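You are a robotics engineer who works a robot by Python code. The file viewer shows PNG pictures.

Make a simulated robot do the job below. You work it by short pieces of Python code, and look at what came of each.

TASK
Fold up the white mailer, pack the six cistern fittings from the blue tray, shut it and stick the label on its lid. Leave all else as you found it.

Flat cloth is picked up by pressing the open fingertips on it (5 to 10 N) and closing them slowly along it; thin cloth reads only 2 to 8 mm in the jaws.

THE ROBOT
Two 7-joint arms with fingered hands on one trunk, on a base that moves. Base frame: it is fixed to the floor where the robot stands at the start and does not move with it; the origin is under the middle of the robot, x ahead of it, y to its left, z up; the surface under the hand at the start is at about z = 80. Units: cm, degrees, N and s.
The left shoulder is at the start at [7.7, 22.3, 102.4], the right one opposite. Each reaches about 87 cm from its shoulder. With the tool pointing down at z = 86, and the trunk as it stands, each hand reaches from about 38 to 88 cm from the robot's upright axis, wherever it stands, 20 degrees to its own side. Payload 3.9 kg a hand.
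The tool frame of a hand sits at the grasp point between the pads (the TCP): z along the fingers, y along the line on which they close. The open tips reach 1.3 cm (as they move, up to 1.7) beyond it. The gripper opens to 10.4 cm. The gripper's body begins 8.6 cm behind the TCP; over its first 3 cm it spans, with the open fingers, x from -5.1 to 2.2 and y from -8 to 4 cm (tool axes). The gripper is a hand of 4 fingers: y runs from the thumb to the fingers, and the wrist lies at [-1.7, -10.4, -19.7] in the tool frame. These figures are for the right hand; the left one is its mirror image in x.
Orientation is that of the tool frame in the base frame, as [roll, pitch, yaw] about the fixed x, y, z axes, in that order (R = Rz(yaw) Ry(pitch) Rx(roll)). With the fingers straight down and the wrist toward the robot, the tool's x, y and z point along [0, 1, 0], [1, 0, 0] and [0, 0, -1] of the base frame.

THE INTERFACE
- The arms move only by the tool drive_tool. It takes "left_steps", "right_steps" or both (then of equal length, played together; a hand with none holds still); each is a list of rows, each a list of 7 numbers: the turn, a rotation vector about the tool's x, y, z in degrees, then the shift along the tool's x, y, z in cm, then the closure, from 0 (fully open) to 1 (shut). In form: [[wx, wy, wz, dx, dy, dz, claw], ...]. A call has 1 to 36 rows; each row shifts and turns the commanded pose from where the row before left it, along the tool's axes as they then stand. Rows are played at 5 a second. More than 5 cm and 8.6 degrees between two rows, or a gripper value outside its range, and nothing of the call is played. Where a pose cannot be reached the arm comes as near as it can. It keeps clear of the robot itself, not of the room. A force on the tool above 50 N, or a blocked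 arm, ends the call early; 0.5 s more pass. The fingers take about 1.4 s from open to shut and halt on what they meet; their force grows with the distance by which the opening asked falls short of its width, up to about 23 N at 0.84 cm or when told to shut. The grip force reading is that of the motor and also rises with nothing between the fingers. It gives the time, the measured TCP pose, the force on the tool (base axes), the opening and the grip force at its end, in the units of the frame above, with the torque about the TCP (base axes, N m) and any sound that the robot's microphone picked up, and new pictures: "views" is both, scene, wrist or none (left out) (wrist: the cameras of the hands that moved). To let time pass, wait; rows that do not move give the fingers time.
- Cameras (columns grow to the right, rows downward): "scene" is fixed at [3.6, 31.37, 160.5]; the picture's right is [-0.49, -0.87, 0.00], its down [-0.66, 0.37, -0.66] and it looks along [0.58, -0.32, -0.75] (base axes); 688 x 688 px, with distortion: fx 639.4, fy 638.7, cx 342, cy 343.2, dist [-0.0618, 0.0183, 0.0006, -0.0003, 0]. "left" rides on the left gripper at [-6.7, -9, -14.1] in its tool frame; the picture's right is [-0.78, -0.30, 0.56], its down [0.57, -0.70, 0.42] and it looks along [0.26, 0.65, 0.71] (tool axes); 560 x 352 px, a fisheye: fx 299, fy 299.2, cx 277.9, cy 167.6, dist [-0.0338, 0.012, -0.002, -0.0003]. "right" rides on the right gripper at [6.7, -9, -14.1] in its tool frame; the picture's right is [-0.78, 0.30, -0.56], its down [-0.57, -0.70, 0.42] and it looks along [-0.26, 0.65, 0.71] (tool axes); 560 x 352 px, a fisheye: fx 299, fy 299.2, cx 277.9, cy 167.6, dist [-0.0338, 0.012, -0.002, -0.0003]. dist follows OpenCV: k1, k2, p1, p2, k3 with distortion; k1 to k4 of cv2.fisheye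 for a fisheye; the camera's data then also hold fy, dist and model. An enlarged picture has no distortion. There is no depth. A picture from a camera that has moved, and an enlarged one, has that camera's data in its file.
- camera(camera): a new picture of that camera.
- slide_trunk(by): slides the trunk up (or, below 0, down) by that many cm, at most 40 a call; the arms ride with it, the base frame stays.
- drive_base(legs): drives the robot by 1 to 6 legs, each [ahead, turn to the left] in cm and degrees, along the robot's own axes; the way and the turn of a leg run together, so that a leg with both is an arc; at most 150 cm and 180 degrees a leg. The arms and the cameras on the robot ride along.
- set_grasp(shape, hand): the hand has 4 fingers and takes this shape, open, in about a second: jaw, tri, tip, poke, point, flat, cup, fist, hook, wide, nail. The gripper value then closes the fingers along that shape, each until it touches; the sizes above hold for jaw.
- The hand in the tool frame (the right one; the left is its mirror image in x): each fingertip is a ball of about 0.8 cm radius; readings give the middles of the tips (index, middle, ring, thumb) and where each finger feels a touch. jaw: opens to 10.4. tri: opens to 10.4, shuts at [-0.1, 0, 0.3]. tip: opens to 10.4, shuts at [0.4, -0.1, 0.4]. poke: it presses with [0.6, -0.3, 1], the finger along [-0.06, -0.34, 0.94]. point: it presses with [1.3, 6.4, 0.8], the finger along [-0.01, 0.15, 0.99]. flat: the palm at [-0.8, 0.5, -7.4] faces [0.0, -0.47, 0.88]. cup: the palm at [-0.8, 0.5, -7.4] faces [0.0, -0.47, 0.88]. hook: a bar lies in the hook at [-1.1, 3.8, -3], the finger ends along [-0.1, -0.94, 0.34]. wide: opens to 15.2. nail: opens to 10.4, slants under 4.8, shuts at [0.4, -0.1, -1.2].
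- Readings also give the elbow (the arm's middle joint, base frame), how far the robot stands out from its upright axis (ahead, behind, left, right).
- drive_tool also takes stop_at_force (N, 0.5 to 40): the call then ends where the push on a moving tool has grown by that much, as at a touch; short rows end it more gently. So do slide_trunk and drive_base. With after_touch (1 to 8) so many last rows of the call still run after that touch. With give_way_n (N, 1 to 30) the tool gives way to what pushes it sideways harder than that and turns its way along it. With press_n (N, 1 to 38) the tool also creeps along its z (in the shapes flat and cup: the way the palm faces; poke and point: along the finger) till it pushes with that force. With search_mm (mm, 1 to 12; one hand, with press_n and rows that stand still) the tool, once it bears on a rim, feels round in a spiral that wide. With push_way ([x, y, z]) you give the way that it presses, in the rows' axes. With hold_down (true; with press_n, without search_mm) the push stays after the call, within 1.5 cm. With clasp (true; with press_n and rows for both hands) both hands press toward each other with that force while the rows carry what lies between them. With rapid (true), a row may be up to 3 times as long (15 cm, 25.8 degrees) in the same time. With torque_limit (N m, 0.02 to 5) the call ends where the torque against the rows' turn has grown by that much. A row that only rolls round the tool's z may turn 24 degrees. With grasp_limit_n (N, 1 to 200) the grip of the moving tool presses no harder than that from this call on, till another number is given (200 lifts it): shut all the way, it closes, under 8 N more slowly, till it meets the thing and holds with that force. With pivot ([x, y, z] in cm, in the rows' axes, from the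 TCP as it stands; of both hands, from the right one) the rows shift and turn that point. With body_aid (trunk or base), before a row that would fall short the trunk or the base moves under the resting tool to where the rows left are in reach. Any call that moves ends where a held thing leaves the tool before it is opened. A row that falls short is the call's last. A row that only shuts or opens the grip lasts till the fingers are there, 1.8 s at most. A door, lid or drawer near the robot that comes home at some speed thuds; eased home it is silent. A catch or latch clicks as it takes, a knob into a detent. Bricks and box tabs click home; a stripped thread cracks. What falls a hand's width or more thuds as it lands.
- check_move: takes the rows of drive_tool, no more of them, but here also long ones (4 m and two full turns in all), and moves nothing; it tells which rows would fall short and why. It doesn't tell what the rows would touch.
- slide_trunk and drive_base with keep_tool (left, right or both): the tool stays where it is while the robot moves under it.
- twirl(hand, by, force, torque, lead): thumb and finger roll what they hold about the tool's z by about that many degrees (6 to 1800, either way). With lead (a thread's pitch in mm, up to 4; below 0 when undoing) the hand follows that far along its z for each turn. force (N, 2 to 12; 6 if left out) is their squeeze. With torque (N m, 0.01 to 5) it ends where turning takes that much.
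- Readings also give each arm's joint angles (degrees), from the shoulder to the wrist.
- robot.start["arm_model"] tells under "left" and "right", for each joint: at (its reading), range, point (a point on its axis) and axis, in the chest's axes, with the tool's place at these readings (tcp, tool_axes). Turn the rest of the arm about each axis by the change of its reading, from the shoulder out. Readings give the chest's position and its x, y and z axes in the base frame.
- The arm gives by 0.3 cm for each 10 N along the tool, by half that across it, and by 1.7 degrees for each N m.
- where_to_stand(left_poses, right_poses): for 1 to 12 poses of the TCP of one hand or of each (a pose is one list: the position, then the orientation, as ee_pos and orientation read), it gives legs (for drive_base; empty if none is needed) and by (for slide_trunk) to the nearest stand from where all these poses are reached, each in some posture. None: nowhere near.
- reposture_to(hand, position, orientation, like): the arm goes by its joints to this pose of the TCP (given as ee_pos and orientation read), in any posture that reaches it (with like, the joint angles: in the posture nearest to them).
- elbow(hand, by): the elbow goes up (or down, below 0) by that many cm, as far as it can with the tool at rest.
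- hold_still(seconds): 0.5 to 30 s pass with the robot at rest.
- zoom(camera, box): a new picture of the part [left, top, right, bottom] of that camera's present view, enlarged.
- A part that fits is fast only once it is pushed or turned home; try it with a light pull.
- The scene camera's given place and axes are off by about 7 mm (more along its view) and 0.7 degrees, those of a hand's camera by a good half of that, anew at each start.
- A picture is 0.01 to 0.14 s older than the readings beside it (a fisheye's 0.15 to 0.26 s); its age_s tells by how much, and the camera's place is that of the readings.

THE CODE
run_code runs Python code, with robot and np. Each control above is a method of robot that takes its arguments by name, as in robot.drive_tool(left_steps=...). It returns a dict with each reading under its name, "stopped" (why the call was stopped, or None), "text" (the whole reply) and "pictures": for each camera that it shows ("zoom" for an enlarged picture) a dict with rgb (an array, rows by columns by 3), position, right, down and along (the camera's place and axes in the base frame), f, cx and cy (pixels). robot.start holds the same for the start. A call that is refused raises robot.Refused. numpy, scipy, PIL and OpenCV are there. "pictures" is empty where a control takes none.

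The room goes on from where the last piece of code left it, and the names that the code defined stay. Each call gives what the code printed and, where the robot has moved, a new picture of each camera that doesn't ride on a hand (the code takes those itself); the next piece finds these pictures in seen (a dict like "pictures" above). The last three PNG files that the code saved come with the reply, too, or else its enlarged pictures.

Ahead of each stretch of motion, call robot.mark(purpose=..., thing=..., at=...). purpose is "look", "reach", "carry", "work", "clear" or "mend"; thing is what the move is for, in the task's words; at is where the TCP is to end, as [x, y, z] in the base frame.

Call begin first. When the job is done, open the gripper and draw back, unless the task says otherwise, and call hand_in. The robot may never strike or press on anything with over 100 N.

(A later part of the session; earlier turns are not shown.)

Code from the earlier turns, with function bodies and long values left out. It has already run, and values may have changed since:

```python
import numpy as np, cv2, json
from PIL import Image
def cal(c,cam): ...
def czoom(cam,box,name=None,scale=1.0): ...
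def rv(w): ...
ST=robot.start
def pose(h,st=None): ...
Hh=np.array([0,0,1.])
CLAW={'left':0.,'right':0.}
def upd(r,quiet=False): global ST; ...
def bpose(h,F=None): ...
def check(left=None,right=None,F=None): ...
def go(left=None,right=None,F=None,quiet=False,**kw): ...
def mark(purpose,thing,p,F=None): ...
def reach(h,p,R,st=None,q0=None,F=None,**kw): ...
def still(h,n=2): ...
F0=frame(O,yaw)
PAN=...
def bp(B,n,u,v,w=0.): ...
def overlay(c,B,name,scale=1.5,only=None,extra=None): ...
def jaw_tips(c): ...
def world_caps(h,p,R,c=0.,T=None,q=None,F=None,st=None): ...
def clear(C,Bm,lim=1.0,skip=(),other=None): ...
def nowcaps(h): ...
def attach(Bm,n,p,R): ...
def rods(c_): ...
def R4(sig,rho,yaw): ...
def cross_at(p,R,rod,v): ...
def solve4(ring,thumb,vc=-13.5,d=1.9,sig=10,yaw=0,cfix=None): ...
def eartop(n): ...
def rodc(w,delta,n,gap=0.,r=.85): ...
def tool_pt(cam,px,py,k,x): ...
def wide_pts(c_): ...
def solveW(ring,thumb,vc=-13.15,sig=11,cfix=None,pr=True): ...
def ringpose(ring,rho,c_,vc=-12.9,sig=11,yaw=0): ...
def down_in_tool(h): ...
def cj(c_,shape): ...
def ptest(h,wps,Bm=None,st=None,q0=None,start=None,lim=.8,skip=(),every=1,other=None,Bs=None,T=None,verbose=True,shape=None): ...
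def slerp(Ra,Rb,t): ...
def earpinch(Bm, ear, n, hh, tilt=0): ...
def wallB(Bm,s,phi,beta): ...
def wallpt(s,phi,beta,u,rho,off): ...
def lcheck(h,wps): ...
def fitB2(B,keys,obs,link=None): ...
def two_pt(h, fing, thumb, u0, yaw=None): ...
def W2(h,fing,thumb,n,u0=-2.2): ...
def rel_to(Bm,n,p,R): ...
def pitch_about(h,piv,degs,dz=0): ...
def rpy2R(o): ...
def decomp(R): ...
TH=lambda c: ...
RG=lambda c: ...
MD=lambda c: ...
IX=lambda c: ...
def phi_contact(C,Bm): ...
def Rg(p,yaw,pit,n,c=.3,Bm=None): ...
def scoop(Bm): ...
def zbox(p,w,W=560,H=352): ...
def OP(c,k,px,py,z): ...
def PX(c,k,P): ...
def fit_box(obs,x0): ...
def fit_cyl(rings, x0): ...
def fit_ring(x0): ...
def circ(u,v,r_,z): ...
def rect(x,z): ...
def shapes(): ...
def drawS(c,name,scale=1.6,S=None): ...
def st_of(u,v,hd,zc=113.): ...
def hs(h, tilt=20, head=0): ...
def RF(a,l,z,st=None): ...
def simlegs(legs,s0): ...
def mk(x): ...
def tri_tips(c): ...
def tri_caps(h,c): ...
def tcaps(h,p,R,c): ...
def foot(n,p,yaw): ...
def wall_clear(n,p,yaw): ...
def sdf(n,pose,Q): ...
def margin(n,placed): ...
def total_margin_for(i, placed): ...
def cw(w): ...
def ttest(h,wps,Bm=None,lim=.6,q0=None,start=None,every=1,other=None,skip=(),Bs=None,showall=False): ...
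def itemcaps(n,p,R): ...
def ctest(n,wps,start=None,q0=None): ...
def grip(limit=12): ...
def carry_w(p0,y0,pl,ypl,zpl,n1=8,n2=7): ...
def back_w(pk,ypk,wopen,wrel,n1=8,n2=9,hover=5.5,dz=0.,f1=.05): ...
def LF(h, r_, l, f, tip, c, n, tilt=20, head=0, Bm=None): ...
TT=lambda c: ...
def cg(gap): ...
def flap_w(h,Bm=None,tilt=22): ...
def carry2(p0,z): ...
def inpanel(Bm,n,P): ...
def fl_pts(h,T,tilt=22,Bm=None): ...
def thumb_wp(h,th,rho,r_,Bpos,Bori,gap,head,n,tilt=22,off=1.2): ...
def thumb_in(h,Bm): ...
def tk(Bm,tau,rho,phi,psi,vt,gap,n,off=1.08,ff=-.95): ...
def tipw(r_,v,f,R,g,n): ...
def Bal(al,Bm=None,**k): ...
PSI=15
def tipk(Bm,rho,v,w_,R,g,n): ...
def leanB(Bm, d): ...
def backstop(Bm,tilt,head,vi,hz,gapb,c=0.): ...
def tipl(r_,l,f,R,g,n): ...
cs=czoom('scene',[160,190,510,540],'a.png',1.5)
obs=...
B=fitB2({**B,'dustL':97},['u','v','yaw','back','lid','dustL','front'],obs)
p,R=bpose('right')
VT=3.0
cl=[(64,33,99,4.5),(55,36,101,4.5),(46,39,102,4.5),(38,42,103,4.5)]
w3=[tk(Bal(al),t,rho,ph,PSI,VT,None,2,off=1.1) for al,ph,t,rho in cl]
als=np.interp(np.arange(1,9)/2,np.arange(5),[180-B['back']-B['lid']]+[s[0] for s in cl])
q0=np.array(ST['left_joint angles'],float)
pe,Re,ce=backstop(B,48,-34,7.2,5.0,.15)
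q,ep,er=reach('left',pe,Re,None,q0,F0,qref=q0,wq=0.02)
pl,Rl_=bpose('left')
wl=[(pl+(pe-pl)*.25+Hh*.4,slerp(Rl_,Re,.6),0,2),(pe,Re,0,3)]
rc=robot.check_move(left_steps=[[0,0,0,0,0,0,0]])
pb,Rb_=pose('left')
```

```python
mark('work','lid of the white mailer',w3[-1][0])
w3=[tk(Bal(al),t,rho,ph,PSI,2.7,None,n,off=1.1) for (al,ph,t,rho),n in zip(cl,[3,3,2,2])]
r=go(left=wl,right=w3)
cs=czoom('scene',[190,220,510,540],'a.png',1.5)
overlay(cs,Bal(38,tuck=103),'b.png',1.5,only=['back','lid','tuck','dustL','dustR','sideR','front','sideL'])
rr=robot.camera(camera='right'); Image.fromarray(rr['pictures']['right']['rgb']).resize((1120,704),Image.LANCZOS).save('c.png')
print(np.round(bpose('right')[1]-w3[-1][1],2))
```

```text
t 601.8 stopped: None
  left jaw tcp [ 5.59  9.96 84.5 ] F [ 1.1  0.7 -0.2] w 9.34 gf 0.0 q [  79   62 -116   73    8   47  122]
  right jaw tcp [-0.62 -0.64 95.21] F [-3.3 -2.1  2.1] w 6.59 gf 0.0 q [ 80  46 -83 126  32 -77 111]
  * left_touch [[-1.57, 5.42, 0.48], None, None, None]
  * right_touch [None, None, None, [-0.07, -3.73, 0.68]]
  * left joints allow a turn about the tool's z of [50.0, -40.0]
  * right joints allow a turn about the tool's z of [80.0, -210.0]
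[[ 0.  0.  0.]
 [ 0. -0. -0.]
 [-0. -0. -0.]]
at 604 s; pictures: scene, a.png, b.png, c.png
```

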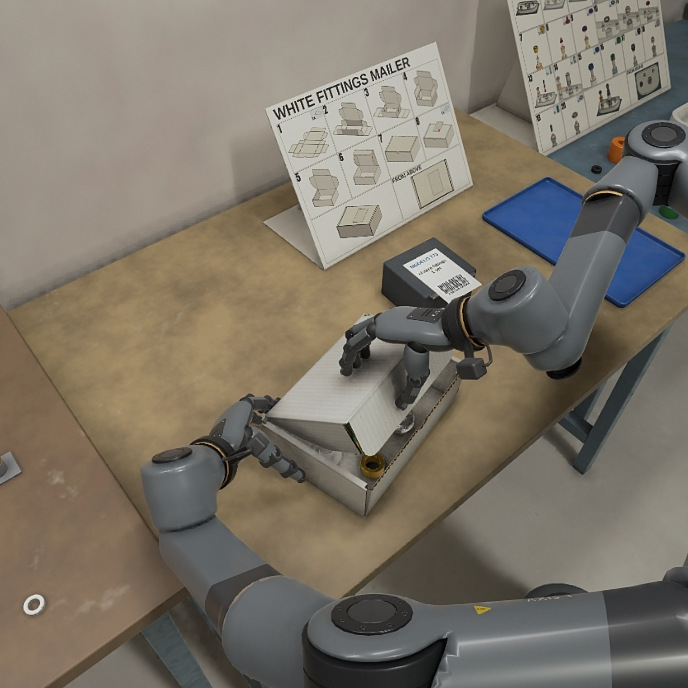

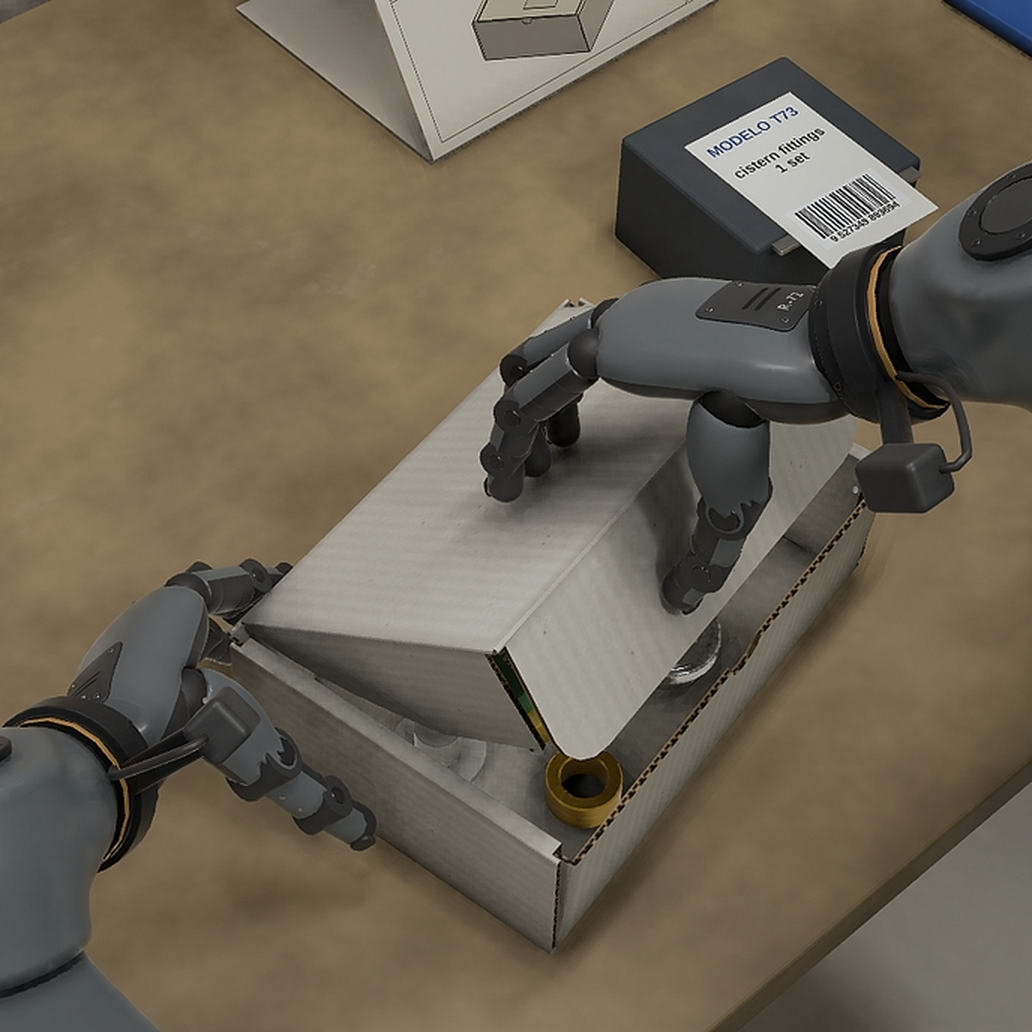

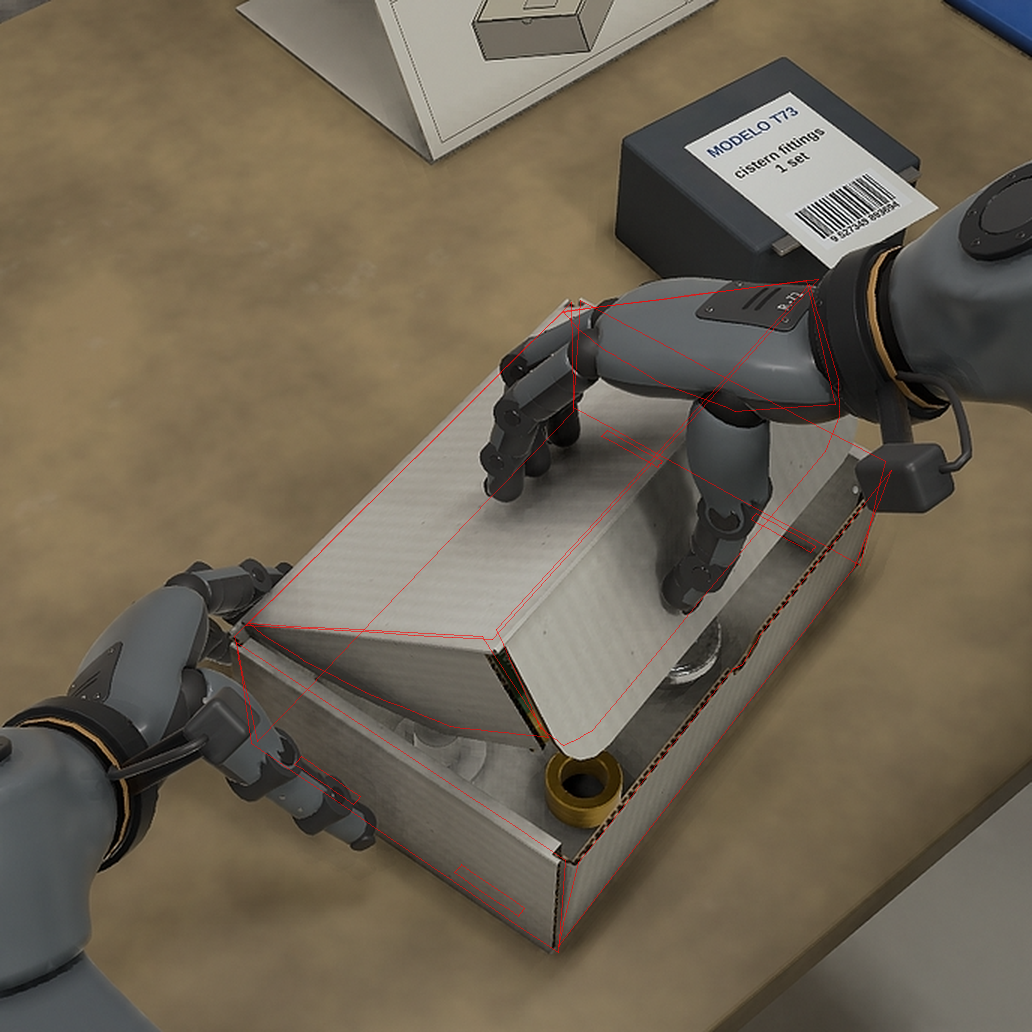

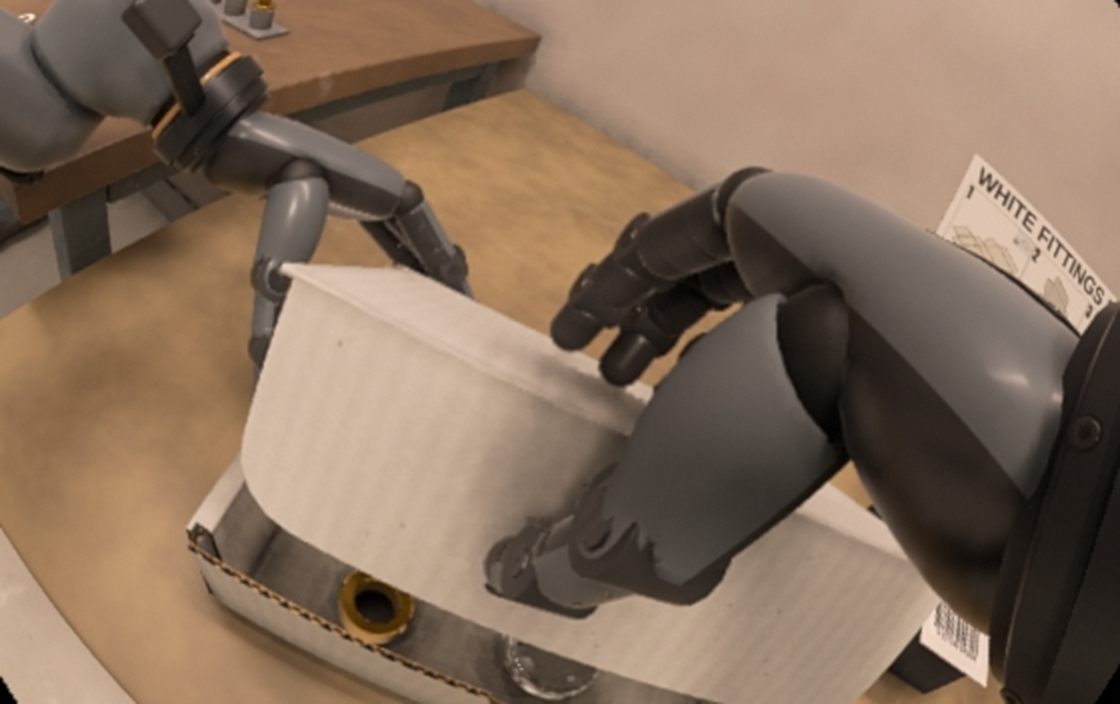

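```python
obs=[(cs,1.5,'lid',32.7,11.72,494,650),(cs,1.5,'front',-16.28,12.5,575,862),(cs,1.5,'sideL',-8.55,12.8,553,951),(cs,1.5,'dustL',29.6,18.6,542,749),(cs,1.5,'back',16.2,12.5,232,634),(cs,1.5,'back',16.2,-12.5,570,301),(cs,1.5,'tuck',40,9,604,748),(cs,1.5,'tuck',37.7,11.25,552,738),(cs,1.5,'front',-15.2,0,746,660)]
B=fitB2(Bal(36,tuck=99),['u','v','yaw','back','lid','dustL','tuck'],obs); print(180-B['back']-B['lid']); print(thumb_in('right',B))
p,R=bpose('right'); print(np.round(inpanel(B,'tuck',p+R@np.array(ST['right_fingertips'][3]))-[32.6,0,0],2))
overlay(cs,B,'b.png',1.5,only=['back','lid','tuck','dustL','dustR','sideR','front','sideL'])
overlay(cal(rr['pictures']['right'],'right'),B,'c.png',2,only=['lid','tuck','front'])
for al in [26,20]: print(al,[np.round(inpanel(B,'base',bp(Bal(al),'tuck',40,v_)),2) for v_ in (0,)],np.round(inpanel(B,'base',bp(B,'front',-16.28,5)),2))
```

```text
{'u': 2.96, 'v': -2.57, 'yaw': 13.12, 'back': 85.05, 'lid': 59.42, 'dustL': 101.3, 'tuck': 96.26} res [1.2 0.7 1.6 0.1 1.2 0.3 2.8 1.6 3.2]
35.5283238269862
[[ 11.23 -15.45  -1.63]
 [ 10.85 -13.47  -1.21]
 [ 10.71 -11.28  -1.19]
 [ 16.96 -14.6    4.32]]
[ 4.24  2.88 -1.03]
26 [array([-8.15,  0.  ,  7.97])] [-9.06  5.    7.83]
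20 [array([-8.08, -0.  ,  6.17])] [-9.06  5.    7.83]
at 604 s; pictures: b.png, c.png
```

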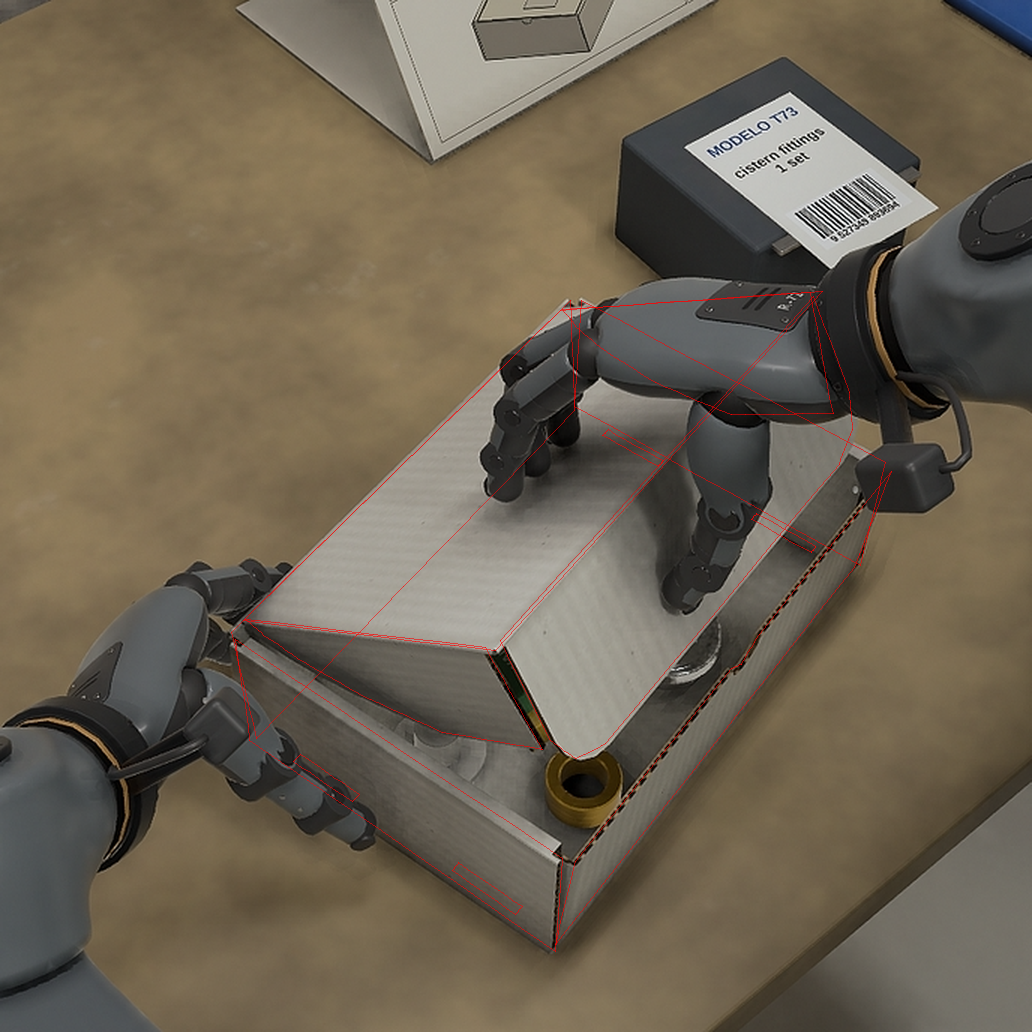

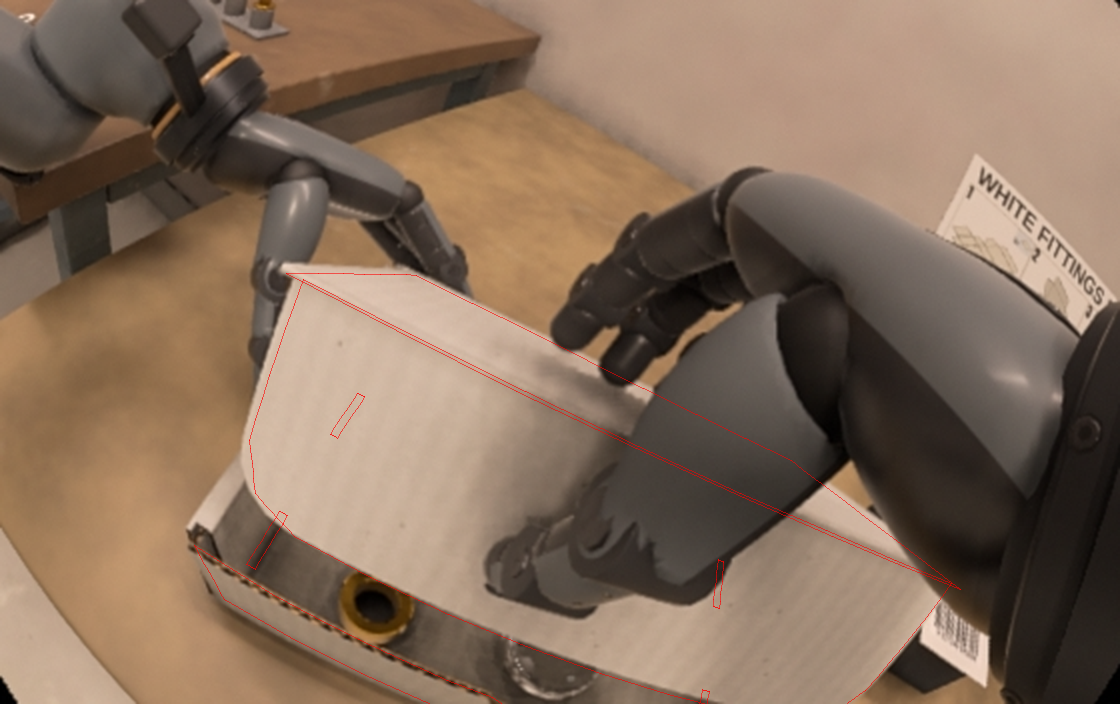

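```python
p,R=bpose('right'); prel,Rrel=rel_to(B,'lid',p,R); cR=CLAW['right']
w=[]
for al,dr in [(30,-.15),(24.5,-.2),(19.5,-.2)]:
    w.append((*attach(Bal(al),'lid',prel+np.array([dr,0,.1]),Rrel),cR,2))
als=[33,30,27,24.5,22,19.5]
q,P=ttest('right',w,lim=1.,Bs=lambda i:Bal(als[i],tuck=99),showall=True)
check(right=w)
```

```text
0 [-0.9 -0.7 94.5] [ 74  44 -80 126  25 -80 110]  | thT/tuck:0.1 ringT/lid:0.2 midT/lid:0.3 idxT/lid:0.7
1 [-1.2 -0.8 93.8] [ 68  42 -79 126  18 -82 107]  | thT/tuck:0.0 ringT/lid:0.2 midT/lid:0.3 idxT/lid:0.7
2 [-1.4 -0.8 93.2] [ 62  40 -76 126  10 -84 104]  | thT/tuck:0.0 ringT/lid:0.2 midT/lid:0.3 idxT/lid:0.8
3 [-1.6 -0.9 92.6] [ 53  36 -73 125   2 -85  99]  | thT/tuck:-0.0 ringT/lid:0.2 midT/lid:0.3 idxT/lid:0.7
4 [-1.8 -0.9 92. ] [ 43  31 -68 123  -8 -85  90]  | thT/tuck:-0.0 ringT/lid:0.2 midT/lid:0.3 idxT/lid:0.7
5 [-2.  -1.  91.4] [ 34  25 -64 121 -18 -82  82]  | thT/tuck:-0.0 ringT/lid:0.2 midT/lid:0.3 idxT/lid:0.7 thT/front:0.9
rows 6 end q [ 34  25 -64 121 -18 -82  82] max dq 10
right 6 rows; max step 0.75 max turn 2.78
every row is in reach
right fingertips at the last pose, as now bent (base frame): [[48.3, 4.2, 93.0], [49.3, 2.5, 92.5], [50.3, 0.5, 92.4], [42.1, 0.4, 89.3]]
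at 606 s; pictures: scene
```

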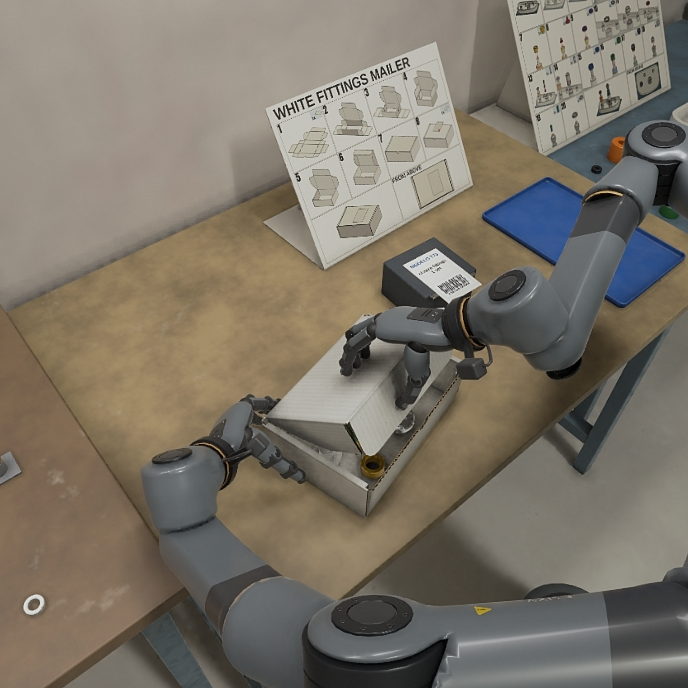

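```python
w=[tk(Bal(al),t,4.25,ph,12,2.88,None,2,off=1.03,ff=-1.1) for al,t,ph in [(30,98,45.5),(24.5,99,49),(19.5,99,52)]]
print([round(12.03-10.4*x[2],2) for x in w])
q,P=ttest('right',w,lim=1.,Bs=lambda i:Bal(als[i],tuck=99),showall=True)
mark('work','lid of the white mailer',w[-1][0])
r=go(right=w)
cs=czoom('scene',[190,220,510,540],'a.png',1.5)
overlay(cs,Bal(19.5,tuck=99),'b.png',1.5,only=['back','lid','tuck','dustL','dustR','sideR','front','sideL'])
rr=robot.camera(camera='right'); Image.fromarray(rr['pictures']['right']['rgb']).resize((1120,704),Image.LANCZOS).save('c.png')
print(np.round(bpose('right')[1]-w[-1][1],2))
```

```text
[8.28, 8.9, 9.54]
0 [-1.  -0.6 94.5] [ 76  44 -82 126  27 -81 110]  | thT/tuck:0.2 ringT/lid:0.2 midT/lid:0.3 idxT/lid:0.6
1 [-1.3 -0.6 93.8] [ 74  42 -82 126  23 -84 110]  | thT/tuck:0.2 ringT/lid:0.2 midT/lid:0.2 idxT/lid:0.6
2 [-1.3 -0.6 93. ] [ 71  41 -82 125  19 -85 109]  | thT/tuck:0.1 ringT/lid:0.2 midT/lid:0.3 idxT/lid:0.7
3 [-1.3 -0.7 92.3] [ 67  40 -81 125  15 -85 107]  | thT/tuck:0.1 ringT/lid:0.2 midT/lid:0.3 idxT/lid:0.6
4 [-1.3 -0.6 91.7] [ 64  38 -79 124  12 -86 105]  | thT/tuck:0.1 ringT/lid:0.2 midT/lid:0.3 idxT/lid:0.6
5 [-1.3 -0.6 91.1] [ 59  37 -78 123   7 -86 102]  | thT/tuck:0.1 ringT/lid:0.2 midT/lid:0.3 idxT/lid:0.7 thT/front:0.7
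rows 6 end q [ 59  37 -78 123   7 -86 102] max dq 4
t 608.0 stopped: None
  left jaw tcp [ 5.6  10.05 84.54] F [2.9 0.8 0.3] w 9.35 gf 0.0 q [  79   62 -116   72    8   46  122]
  right jaw tcp [-1.3  -0.56 90.96] F [-2.7 -2.6  0.8] w 8.15 gf 0.1 q [ 77  41 -92 124  16 -81 117]
  * left_touch [[-1.35, 4.65, 0.72], None, None, None]
  * right_touch [None, None, None, [-0.03, -4.53, 0.61]]
  * right joints allow a turn about the tool's z of [70.0, -240.0]
[[ 0.  0. -0.]
 [-0. -0.  0.]
 [ 0. -0. -0.]]
at 610 s; pictures: scene, a.png, b.png, c.png
```

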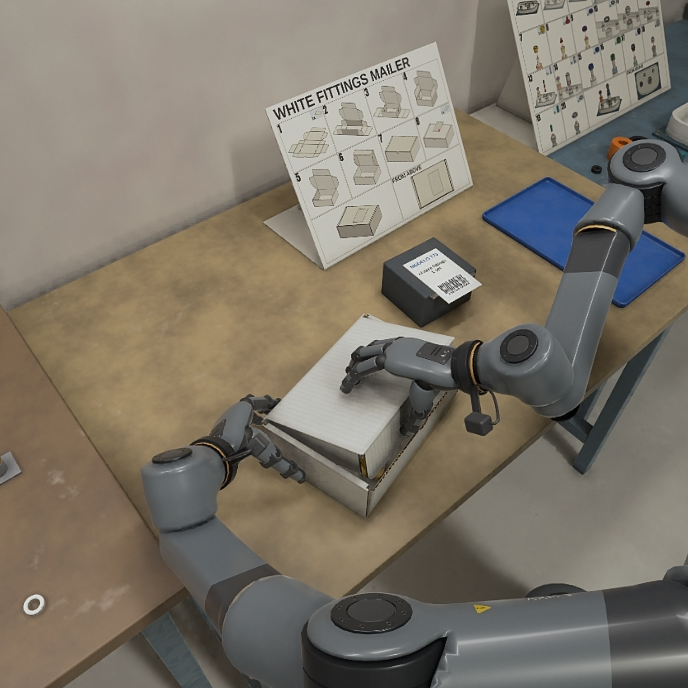

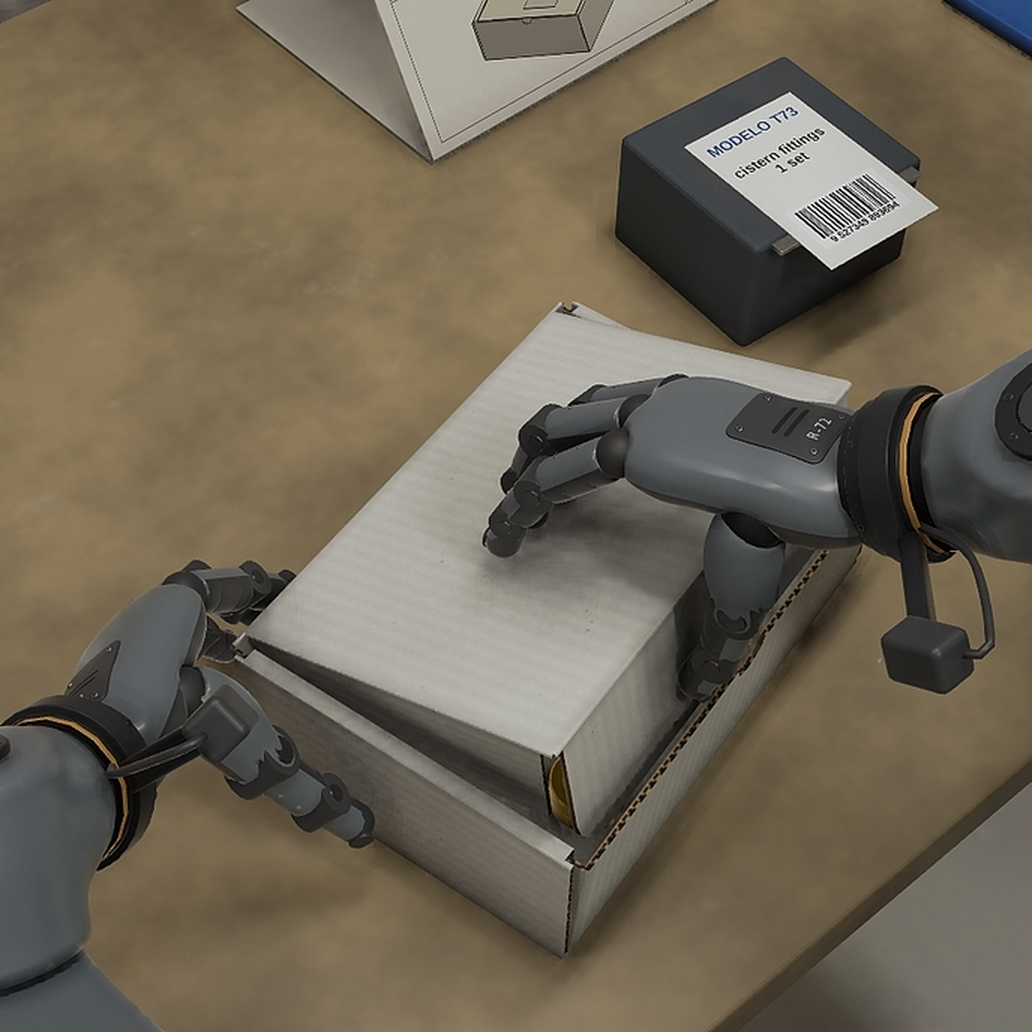

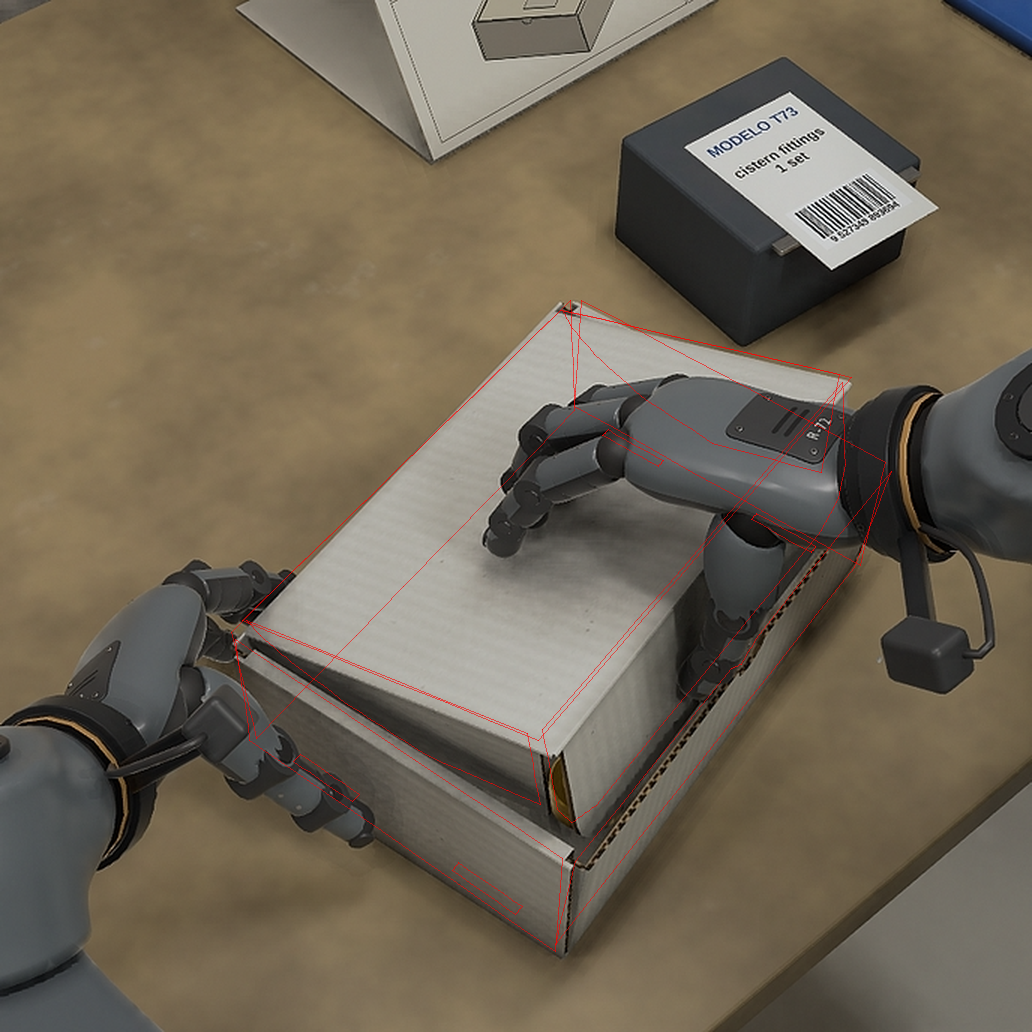

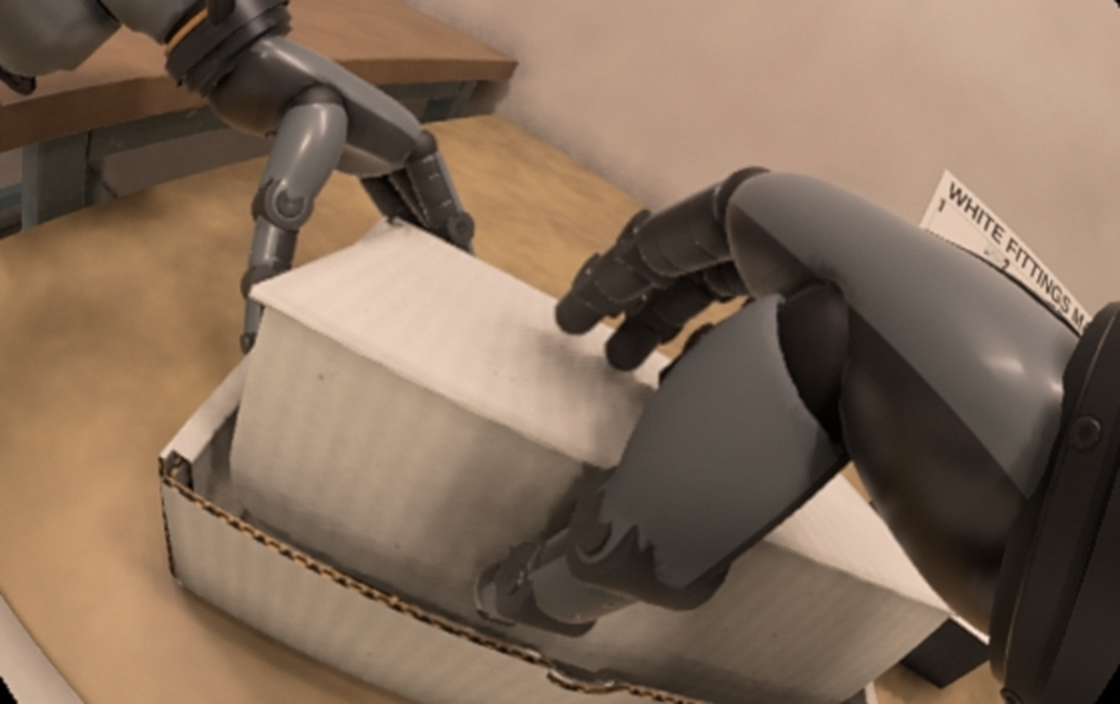

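```python
obs=[(cs,1.5,'lid',32.7,11.72,555,757),(cs,1.5,'lid',32.7,-11.72,851,382),(cs,1.5,'front',-16.28,12.5,587,868),(cs,1.5,'sideL',-8.55,12.8,565,956),(cs,1.5,'back',16.2,12.5,236,643),(cs,1.5,'back',16.2,-12.5,560,303)]
B=fitB2(Bal(19.5,tuck=98),['u','v','yaw','back','lid'],obs); print(180-B['back']-B['lid']); print(thumb_in('right',B))
def fing(Bm,r_,vm,phi,psi,gap,n,ff=-.97):
    f=np.radians(phi); z=np.array([-np.cos(f),0,np.sin(f)]); y=np.array([-np.sin(f),0,-np.cos(f)]); R=np.c_[np.cross(y,z),y,z]
    Rr=rv(y*np.radians(psi))@R
    if Rr[1,2]*psi<0: Rr=rv(-y*np.radians(psi))@R
    c=cg(gap); T=jaw_tips(c)[:3]@Rr.T; p=np.array([16.2+r_,vm,0])-T[1]; p[2]=ff-T[:,2].max()
    return (*attach(Bm,'lid',p,Rr),c,n)
al0=180-B['back']-B['lid']
w=[fing(Bal(al0-1.5),10.3,1.4,60,10,9.5,2),fing(Bal(13),11.8,1.0,71,7,9.5,2),fing(Bal(7),12.2,.8,81,5,9.5,2),fing(Bal(2),12.4,.8,87,3,9.5,2)]
als=[al0-.7,al0-1.5,15,13,10,7,4.5,2]
q,P=ttest('right',w,lim=1.2,Bs=lambda i:Bal(als[i],tuck=91),showall=True)
check(right=w)
```

```text
{'u': 2.83, 'v': -2.44, 'yaw': 14.89, 'back': 85.66, 'lid': 76.62} res [1.  1.3 1.7 0.9 1.7 1.3]
17.720271770502364
[[  8.85 -15.66  -1.73]
 [  8.76 -13.49  -1.32]
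 [  8.74 -11.08  -1.16]
 [ 16.76 -14.73   4.1 ]]
0 [-2.1 -1.  91. ] [ 70  41 -85 125  16 -84 110]  | ringT/lid:0.2 midT/lid:0.3 thT/tuck:0.4 thT/front:0.6 idxT/lid:0.7
1 [-3.  -1.5 91.1] [ 68  40 -82 127  18 -86 107]  | midT/lid:0.1 ringT/lid:0.1 idxT/lid:0.4 thT/front:1.1
2 [-3.8 -1.9 91.4] [ 71  41 -82 128  25 -87 107]  | midT/lid:-0.0 ringT/lid:0.0 idxT/lid:0.3
3 [-4.5 -2.2 91.5] [ 77  42 -84 128  34 -86 109]  | midT/lid:0.1 ringT/lid:0.2 idxT/lid:0.4
4 [-4.9 -2.5 91.2] [ 81  42 -86 128  39 -84 110]  | midT/lid:0.1 ringT/lid:0.3 idxT/lid:0.4
5 [-5.1 -2.6 90.7] [ 84  42 -88 128  42 -83 111]  | midT/lid:0.1 ringT/lid:0.3 idxT/lid:0.3
6 [-5.3 -2.6 90.2] [ 86  42 -90 128  43 -82 112]  | midT/lid:0.1 idxT/lid:0.3 ringT/lid:0.3
7 [-5.5 -2.7 89.7] [ 87  41 -91 127  44 -82 113]  | midT/lid:0.1 idxT/lid:0.2 ringT/lid:0.4
rows 8 end q [ 87  41 -91 127  44 -82 113] max dq 8
right 8 rows; max step 0.99 max turn 4.21
every row is in reach
right fingertips at the last pose, as now bent (base frame): [[46.1, 2.4, 89.4], [47.1, 0.4, 89.3], [48.0, -1.7, 89.5], [38.0, -2.6, 89.2]]
at 612 s; pictures: scene
```

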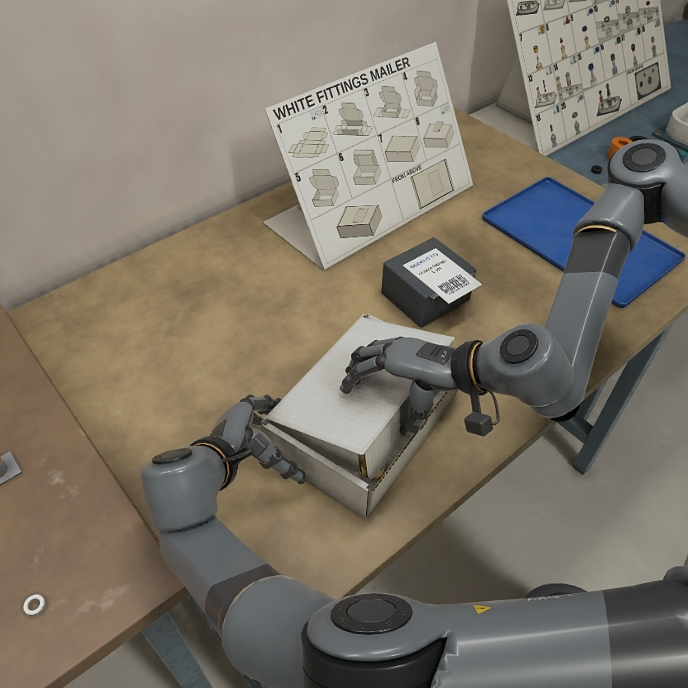

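```python
w=[fing(Bal(al0-1.5),8.9,1.7,61,10,10,2),fing(Bal(12.5),9.1,1.7,73,7,10.6,2),fing(Bal(7),9.3,1.7,83,5,10.6,2),fing(Bal(1.5),9.4,1.7,89,3,10.6,2)]
als=[al0-.7,al0-1.5,14.5,12.5,10,7,4.2,1.5]
q,P=ttest('right',w,lim=1.2,Bs=lambda i:Bal(als[i],tuck=90),showall=True)
```

```text
0 [-1.6 -0.7 90.8] [ 71  40 -85 124  17 -83 110]  | thT/tuck:-0.1 ringT/lid:0.2 midT/lid:0.3 thT/front:0.6 idxT/lid:0.7 th2/tuck:1.0
1 [-2.  -0.9 90.8] [ 69  40 -83 124  20 -84 107]  | ringT/lid:0.1 midT/lid:0.1 idxT/lid:0.5 thT/tuck:0.5 thT/front:0.6
2 [-2.4 -1.  90.8] [ 73  40 -83 124  28 -84 106]  | midT/lid:0.1 ringT/lid:0.1 idxT/lid:0.4 thT/front:1.1
3 [-2.7 -1.  90.9] [ 78  40 -84 123  36 -82 107]  | midT/lid:0.1 ringT/lid:0.2 idxT/lid:0.4
4 [-2.9 -1.1 90.8] [ 82  41 -86 123  42 -81 108]  | midT/lid:0.0 ringT/lid:0.2 idxT/lid:0.3
5 [-3.1 -1.1 90.5] [ 85  41 -88 122  46 -79 108]  | midT/lid:0.1 ringT/lid:0.3 idxT/lid:0.3
6 [-3.2 -1.2 90.1] [ 87  40 -90 122  47 -79 109]  | midT/lid:0.1 idxT/lid:0.3 ringT/lid:0.3
7 [-3.3 -1.2 89.6] [ 88  39 -91 121  48 -79 109]  | midT/lid:0.1 idxT/lid:0.2 ringT/lid:0.3
rows 8 end q [ 88  39 -91 121  48 -79 109] max dq 8
at 612 s; pictures: none, as the robot has not moved
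```

```python
w[0]=fing(Bal(al0-1.0),9.1,1.7,63,10,10,2)
mark('work','lid of the white mailer',w[-1][0])
r=go(right=w)
if not r['stopped'] and ST['right_force'][2]<9:
    r=robot.drive_tool(right_steps=still('right',5),press_n=10); upd(r)
cs=czoom('scene',[190,220,510,540],'a.png',1.5)
overlay(cs,Bal(0,tuck=88),'b.png',1.5,only=['back','lid','sideR','front','sideL'])
rr=robot.camera(camera='right'); Image.fromarray(rr['pictures']['right']['rgb']).resize((1120,704),Image.LANCZOS).save('c.png')
print(thumb_in('right',Bal(0)))
```

```text
t 614.1 stopped: None
  left jaw tcp [ 5.53  9.97 84.43] F [-0.3  0.6  0.2] w 9.36 gf 0.1 q [  79   62 -116   72    8   47  122]
  right jaw tcp [-2.93 -0.99 89.8 ] F [2.2 0.7 2.3] w 9.03 gf 0.1 q [ 81  38 -85 120  43 -84 105]
  * right_touch [None, [-1.58, 5.41, 1.22], None, None]
  * right joints allow a turn about the tool's z of [80.0, -250.0]
t 615.7 stopped: None
  left jaw tcp [ 5.56  9.8  84.65] F [-0.8  0.   0.7] w 9.42 gf 0.0 q [  79   62 -116   72    8   47  122]
  right jaw tcp [-3.06 -1.13 89.16] F [ 0.  -1.9  8.3] w 8.98 gf 0.0 q [ 80  38 -86 120  42 -83 106]
  * left_mean force [0.0, 0.26, 0.01]
  * right_mean force [0.74, -0.09, 4.26]
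  * right_touch [None, [-1.6, 5.23, 1.36], None, None]
  * right joints allow a turn about the tool's z of [80.0, -250.0]
[[  9.17 -15.71  -0.95]
 [  9.24 -13.37  -0.95]
 [  9.08 -11.1   -1.09]
 [ 19.72 -14.58  -0.9 ]]
at 617 s; pictures: scene, a.png, b.png, c.png
```

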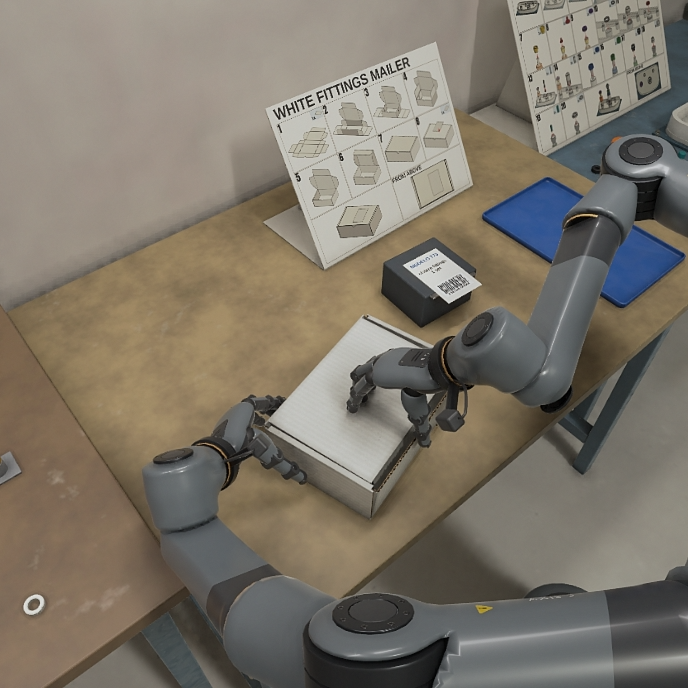

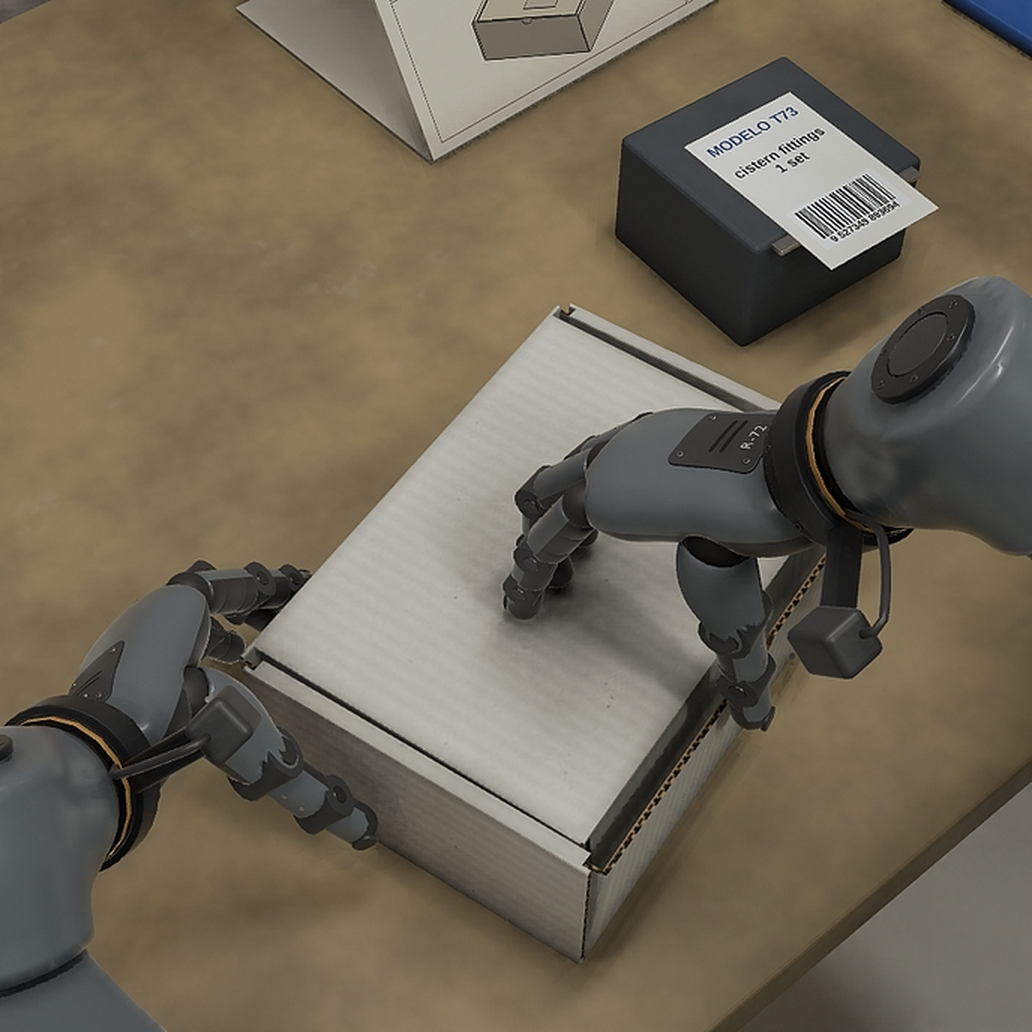

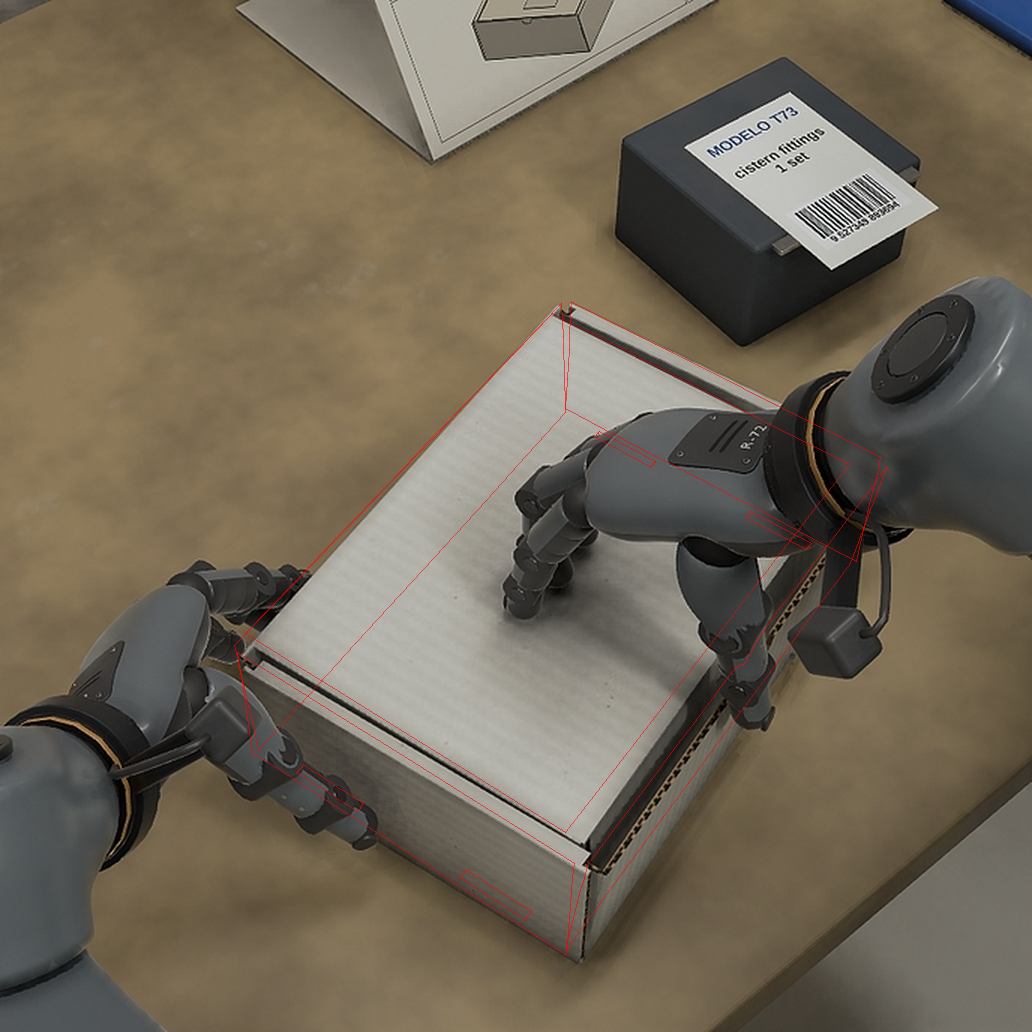

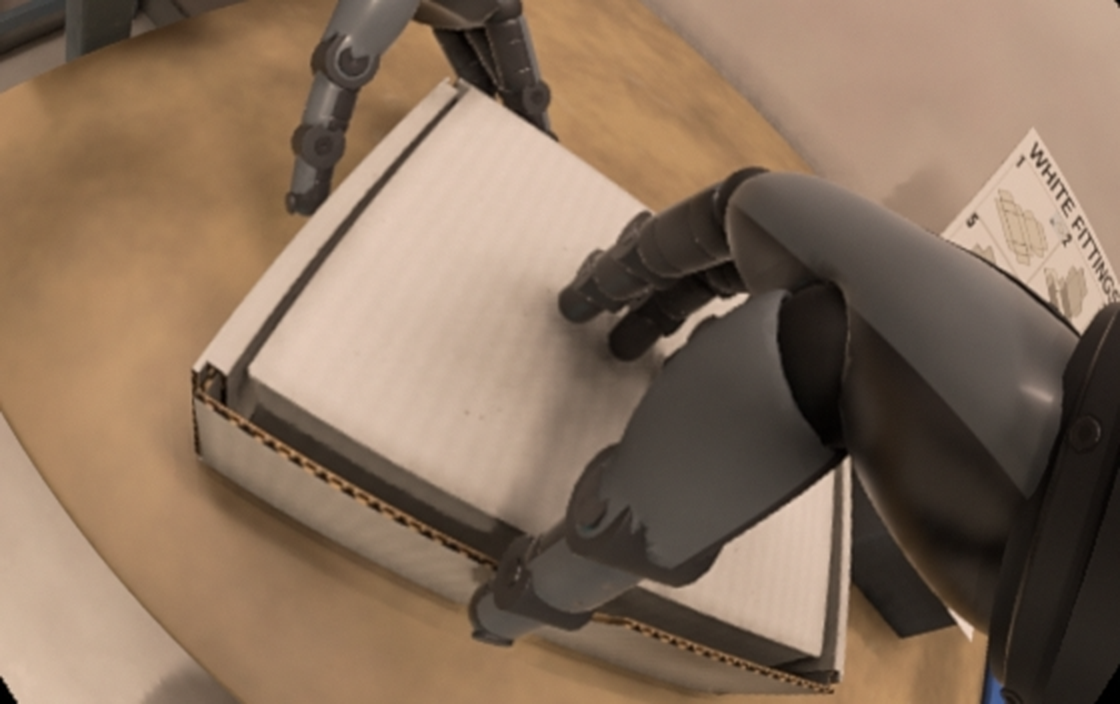

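```python
cb=czoom('scene',[320,125,480,260],'a.png',1.5)
cb2=czoom('scene',[395,145,470,220],'b.png',1.5)
cl_=czoom('scene',[385,225,495,335],'c.png',1.5)
```

```text
at 621 s; pictures: a.png, b.png, c.png
```

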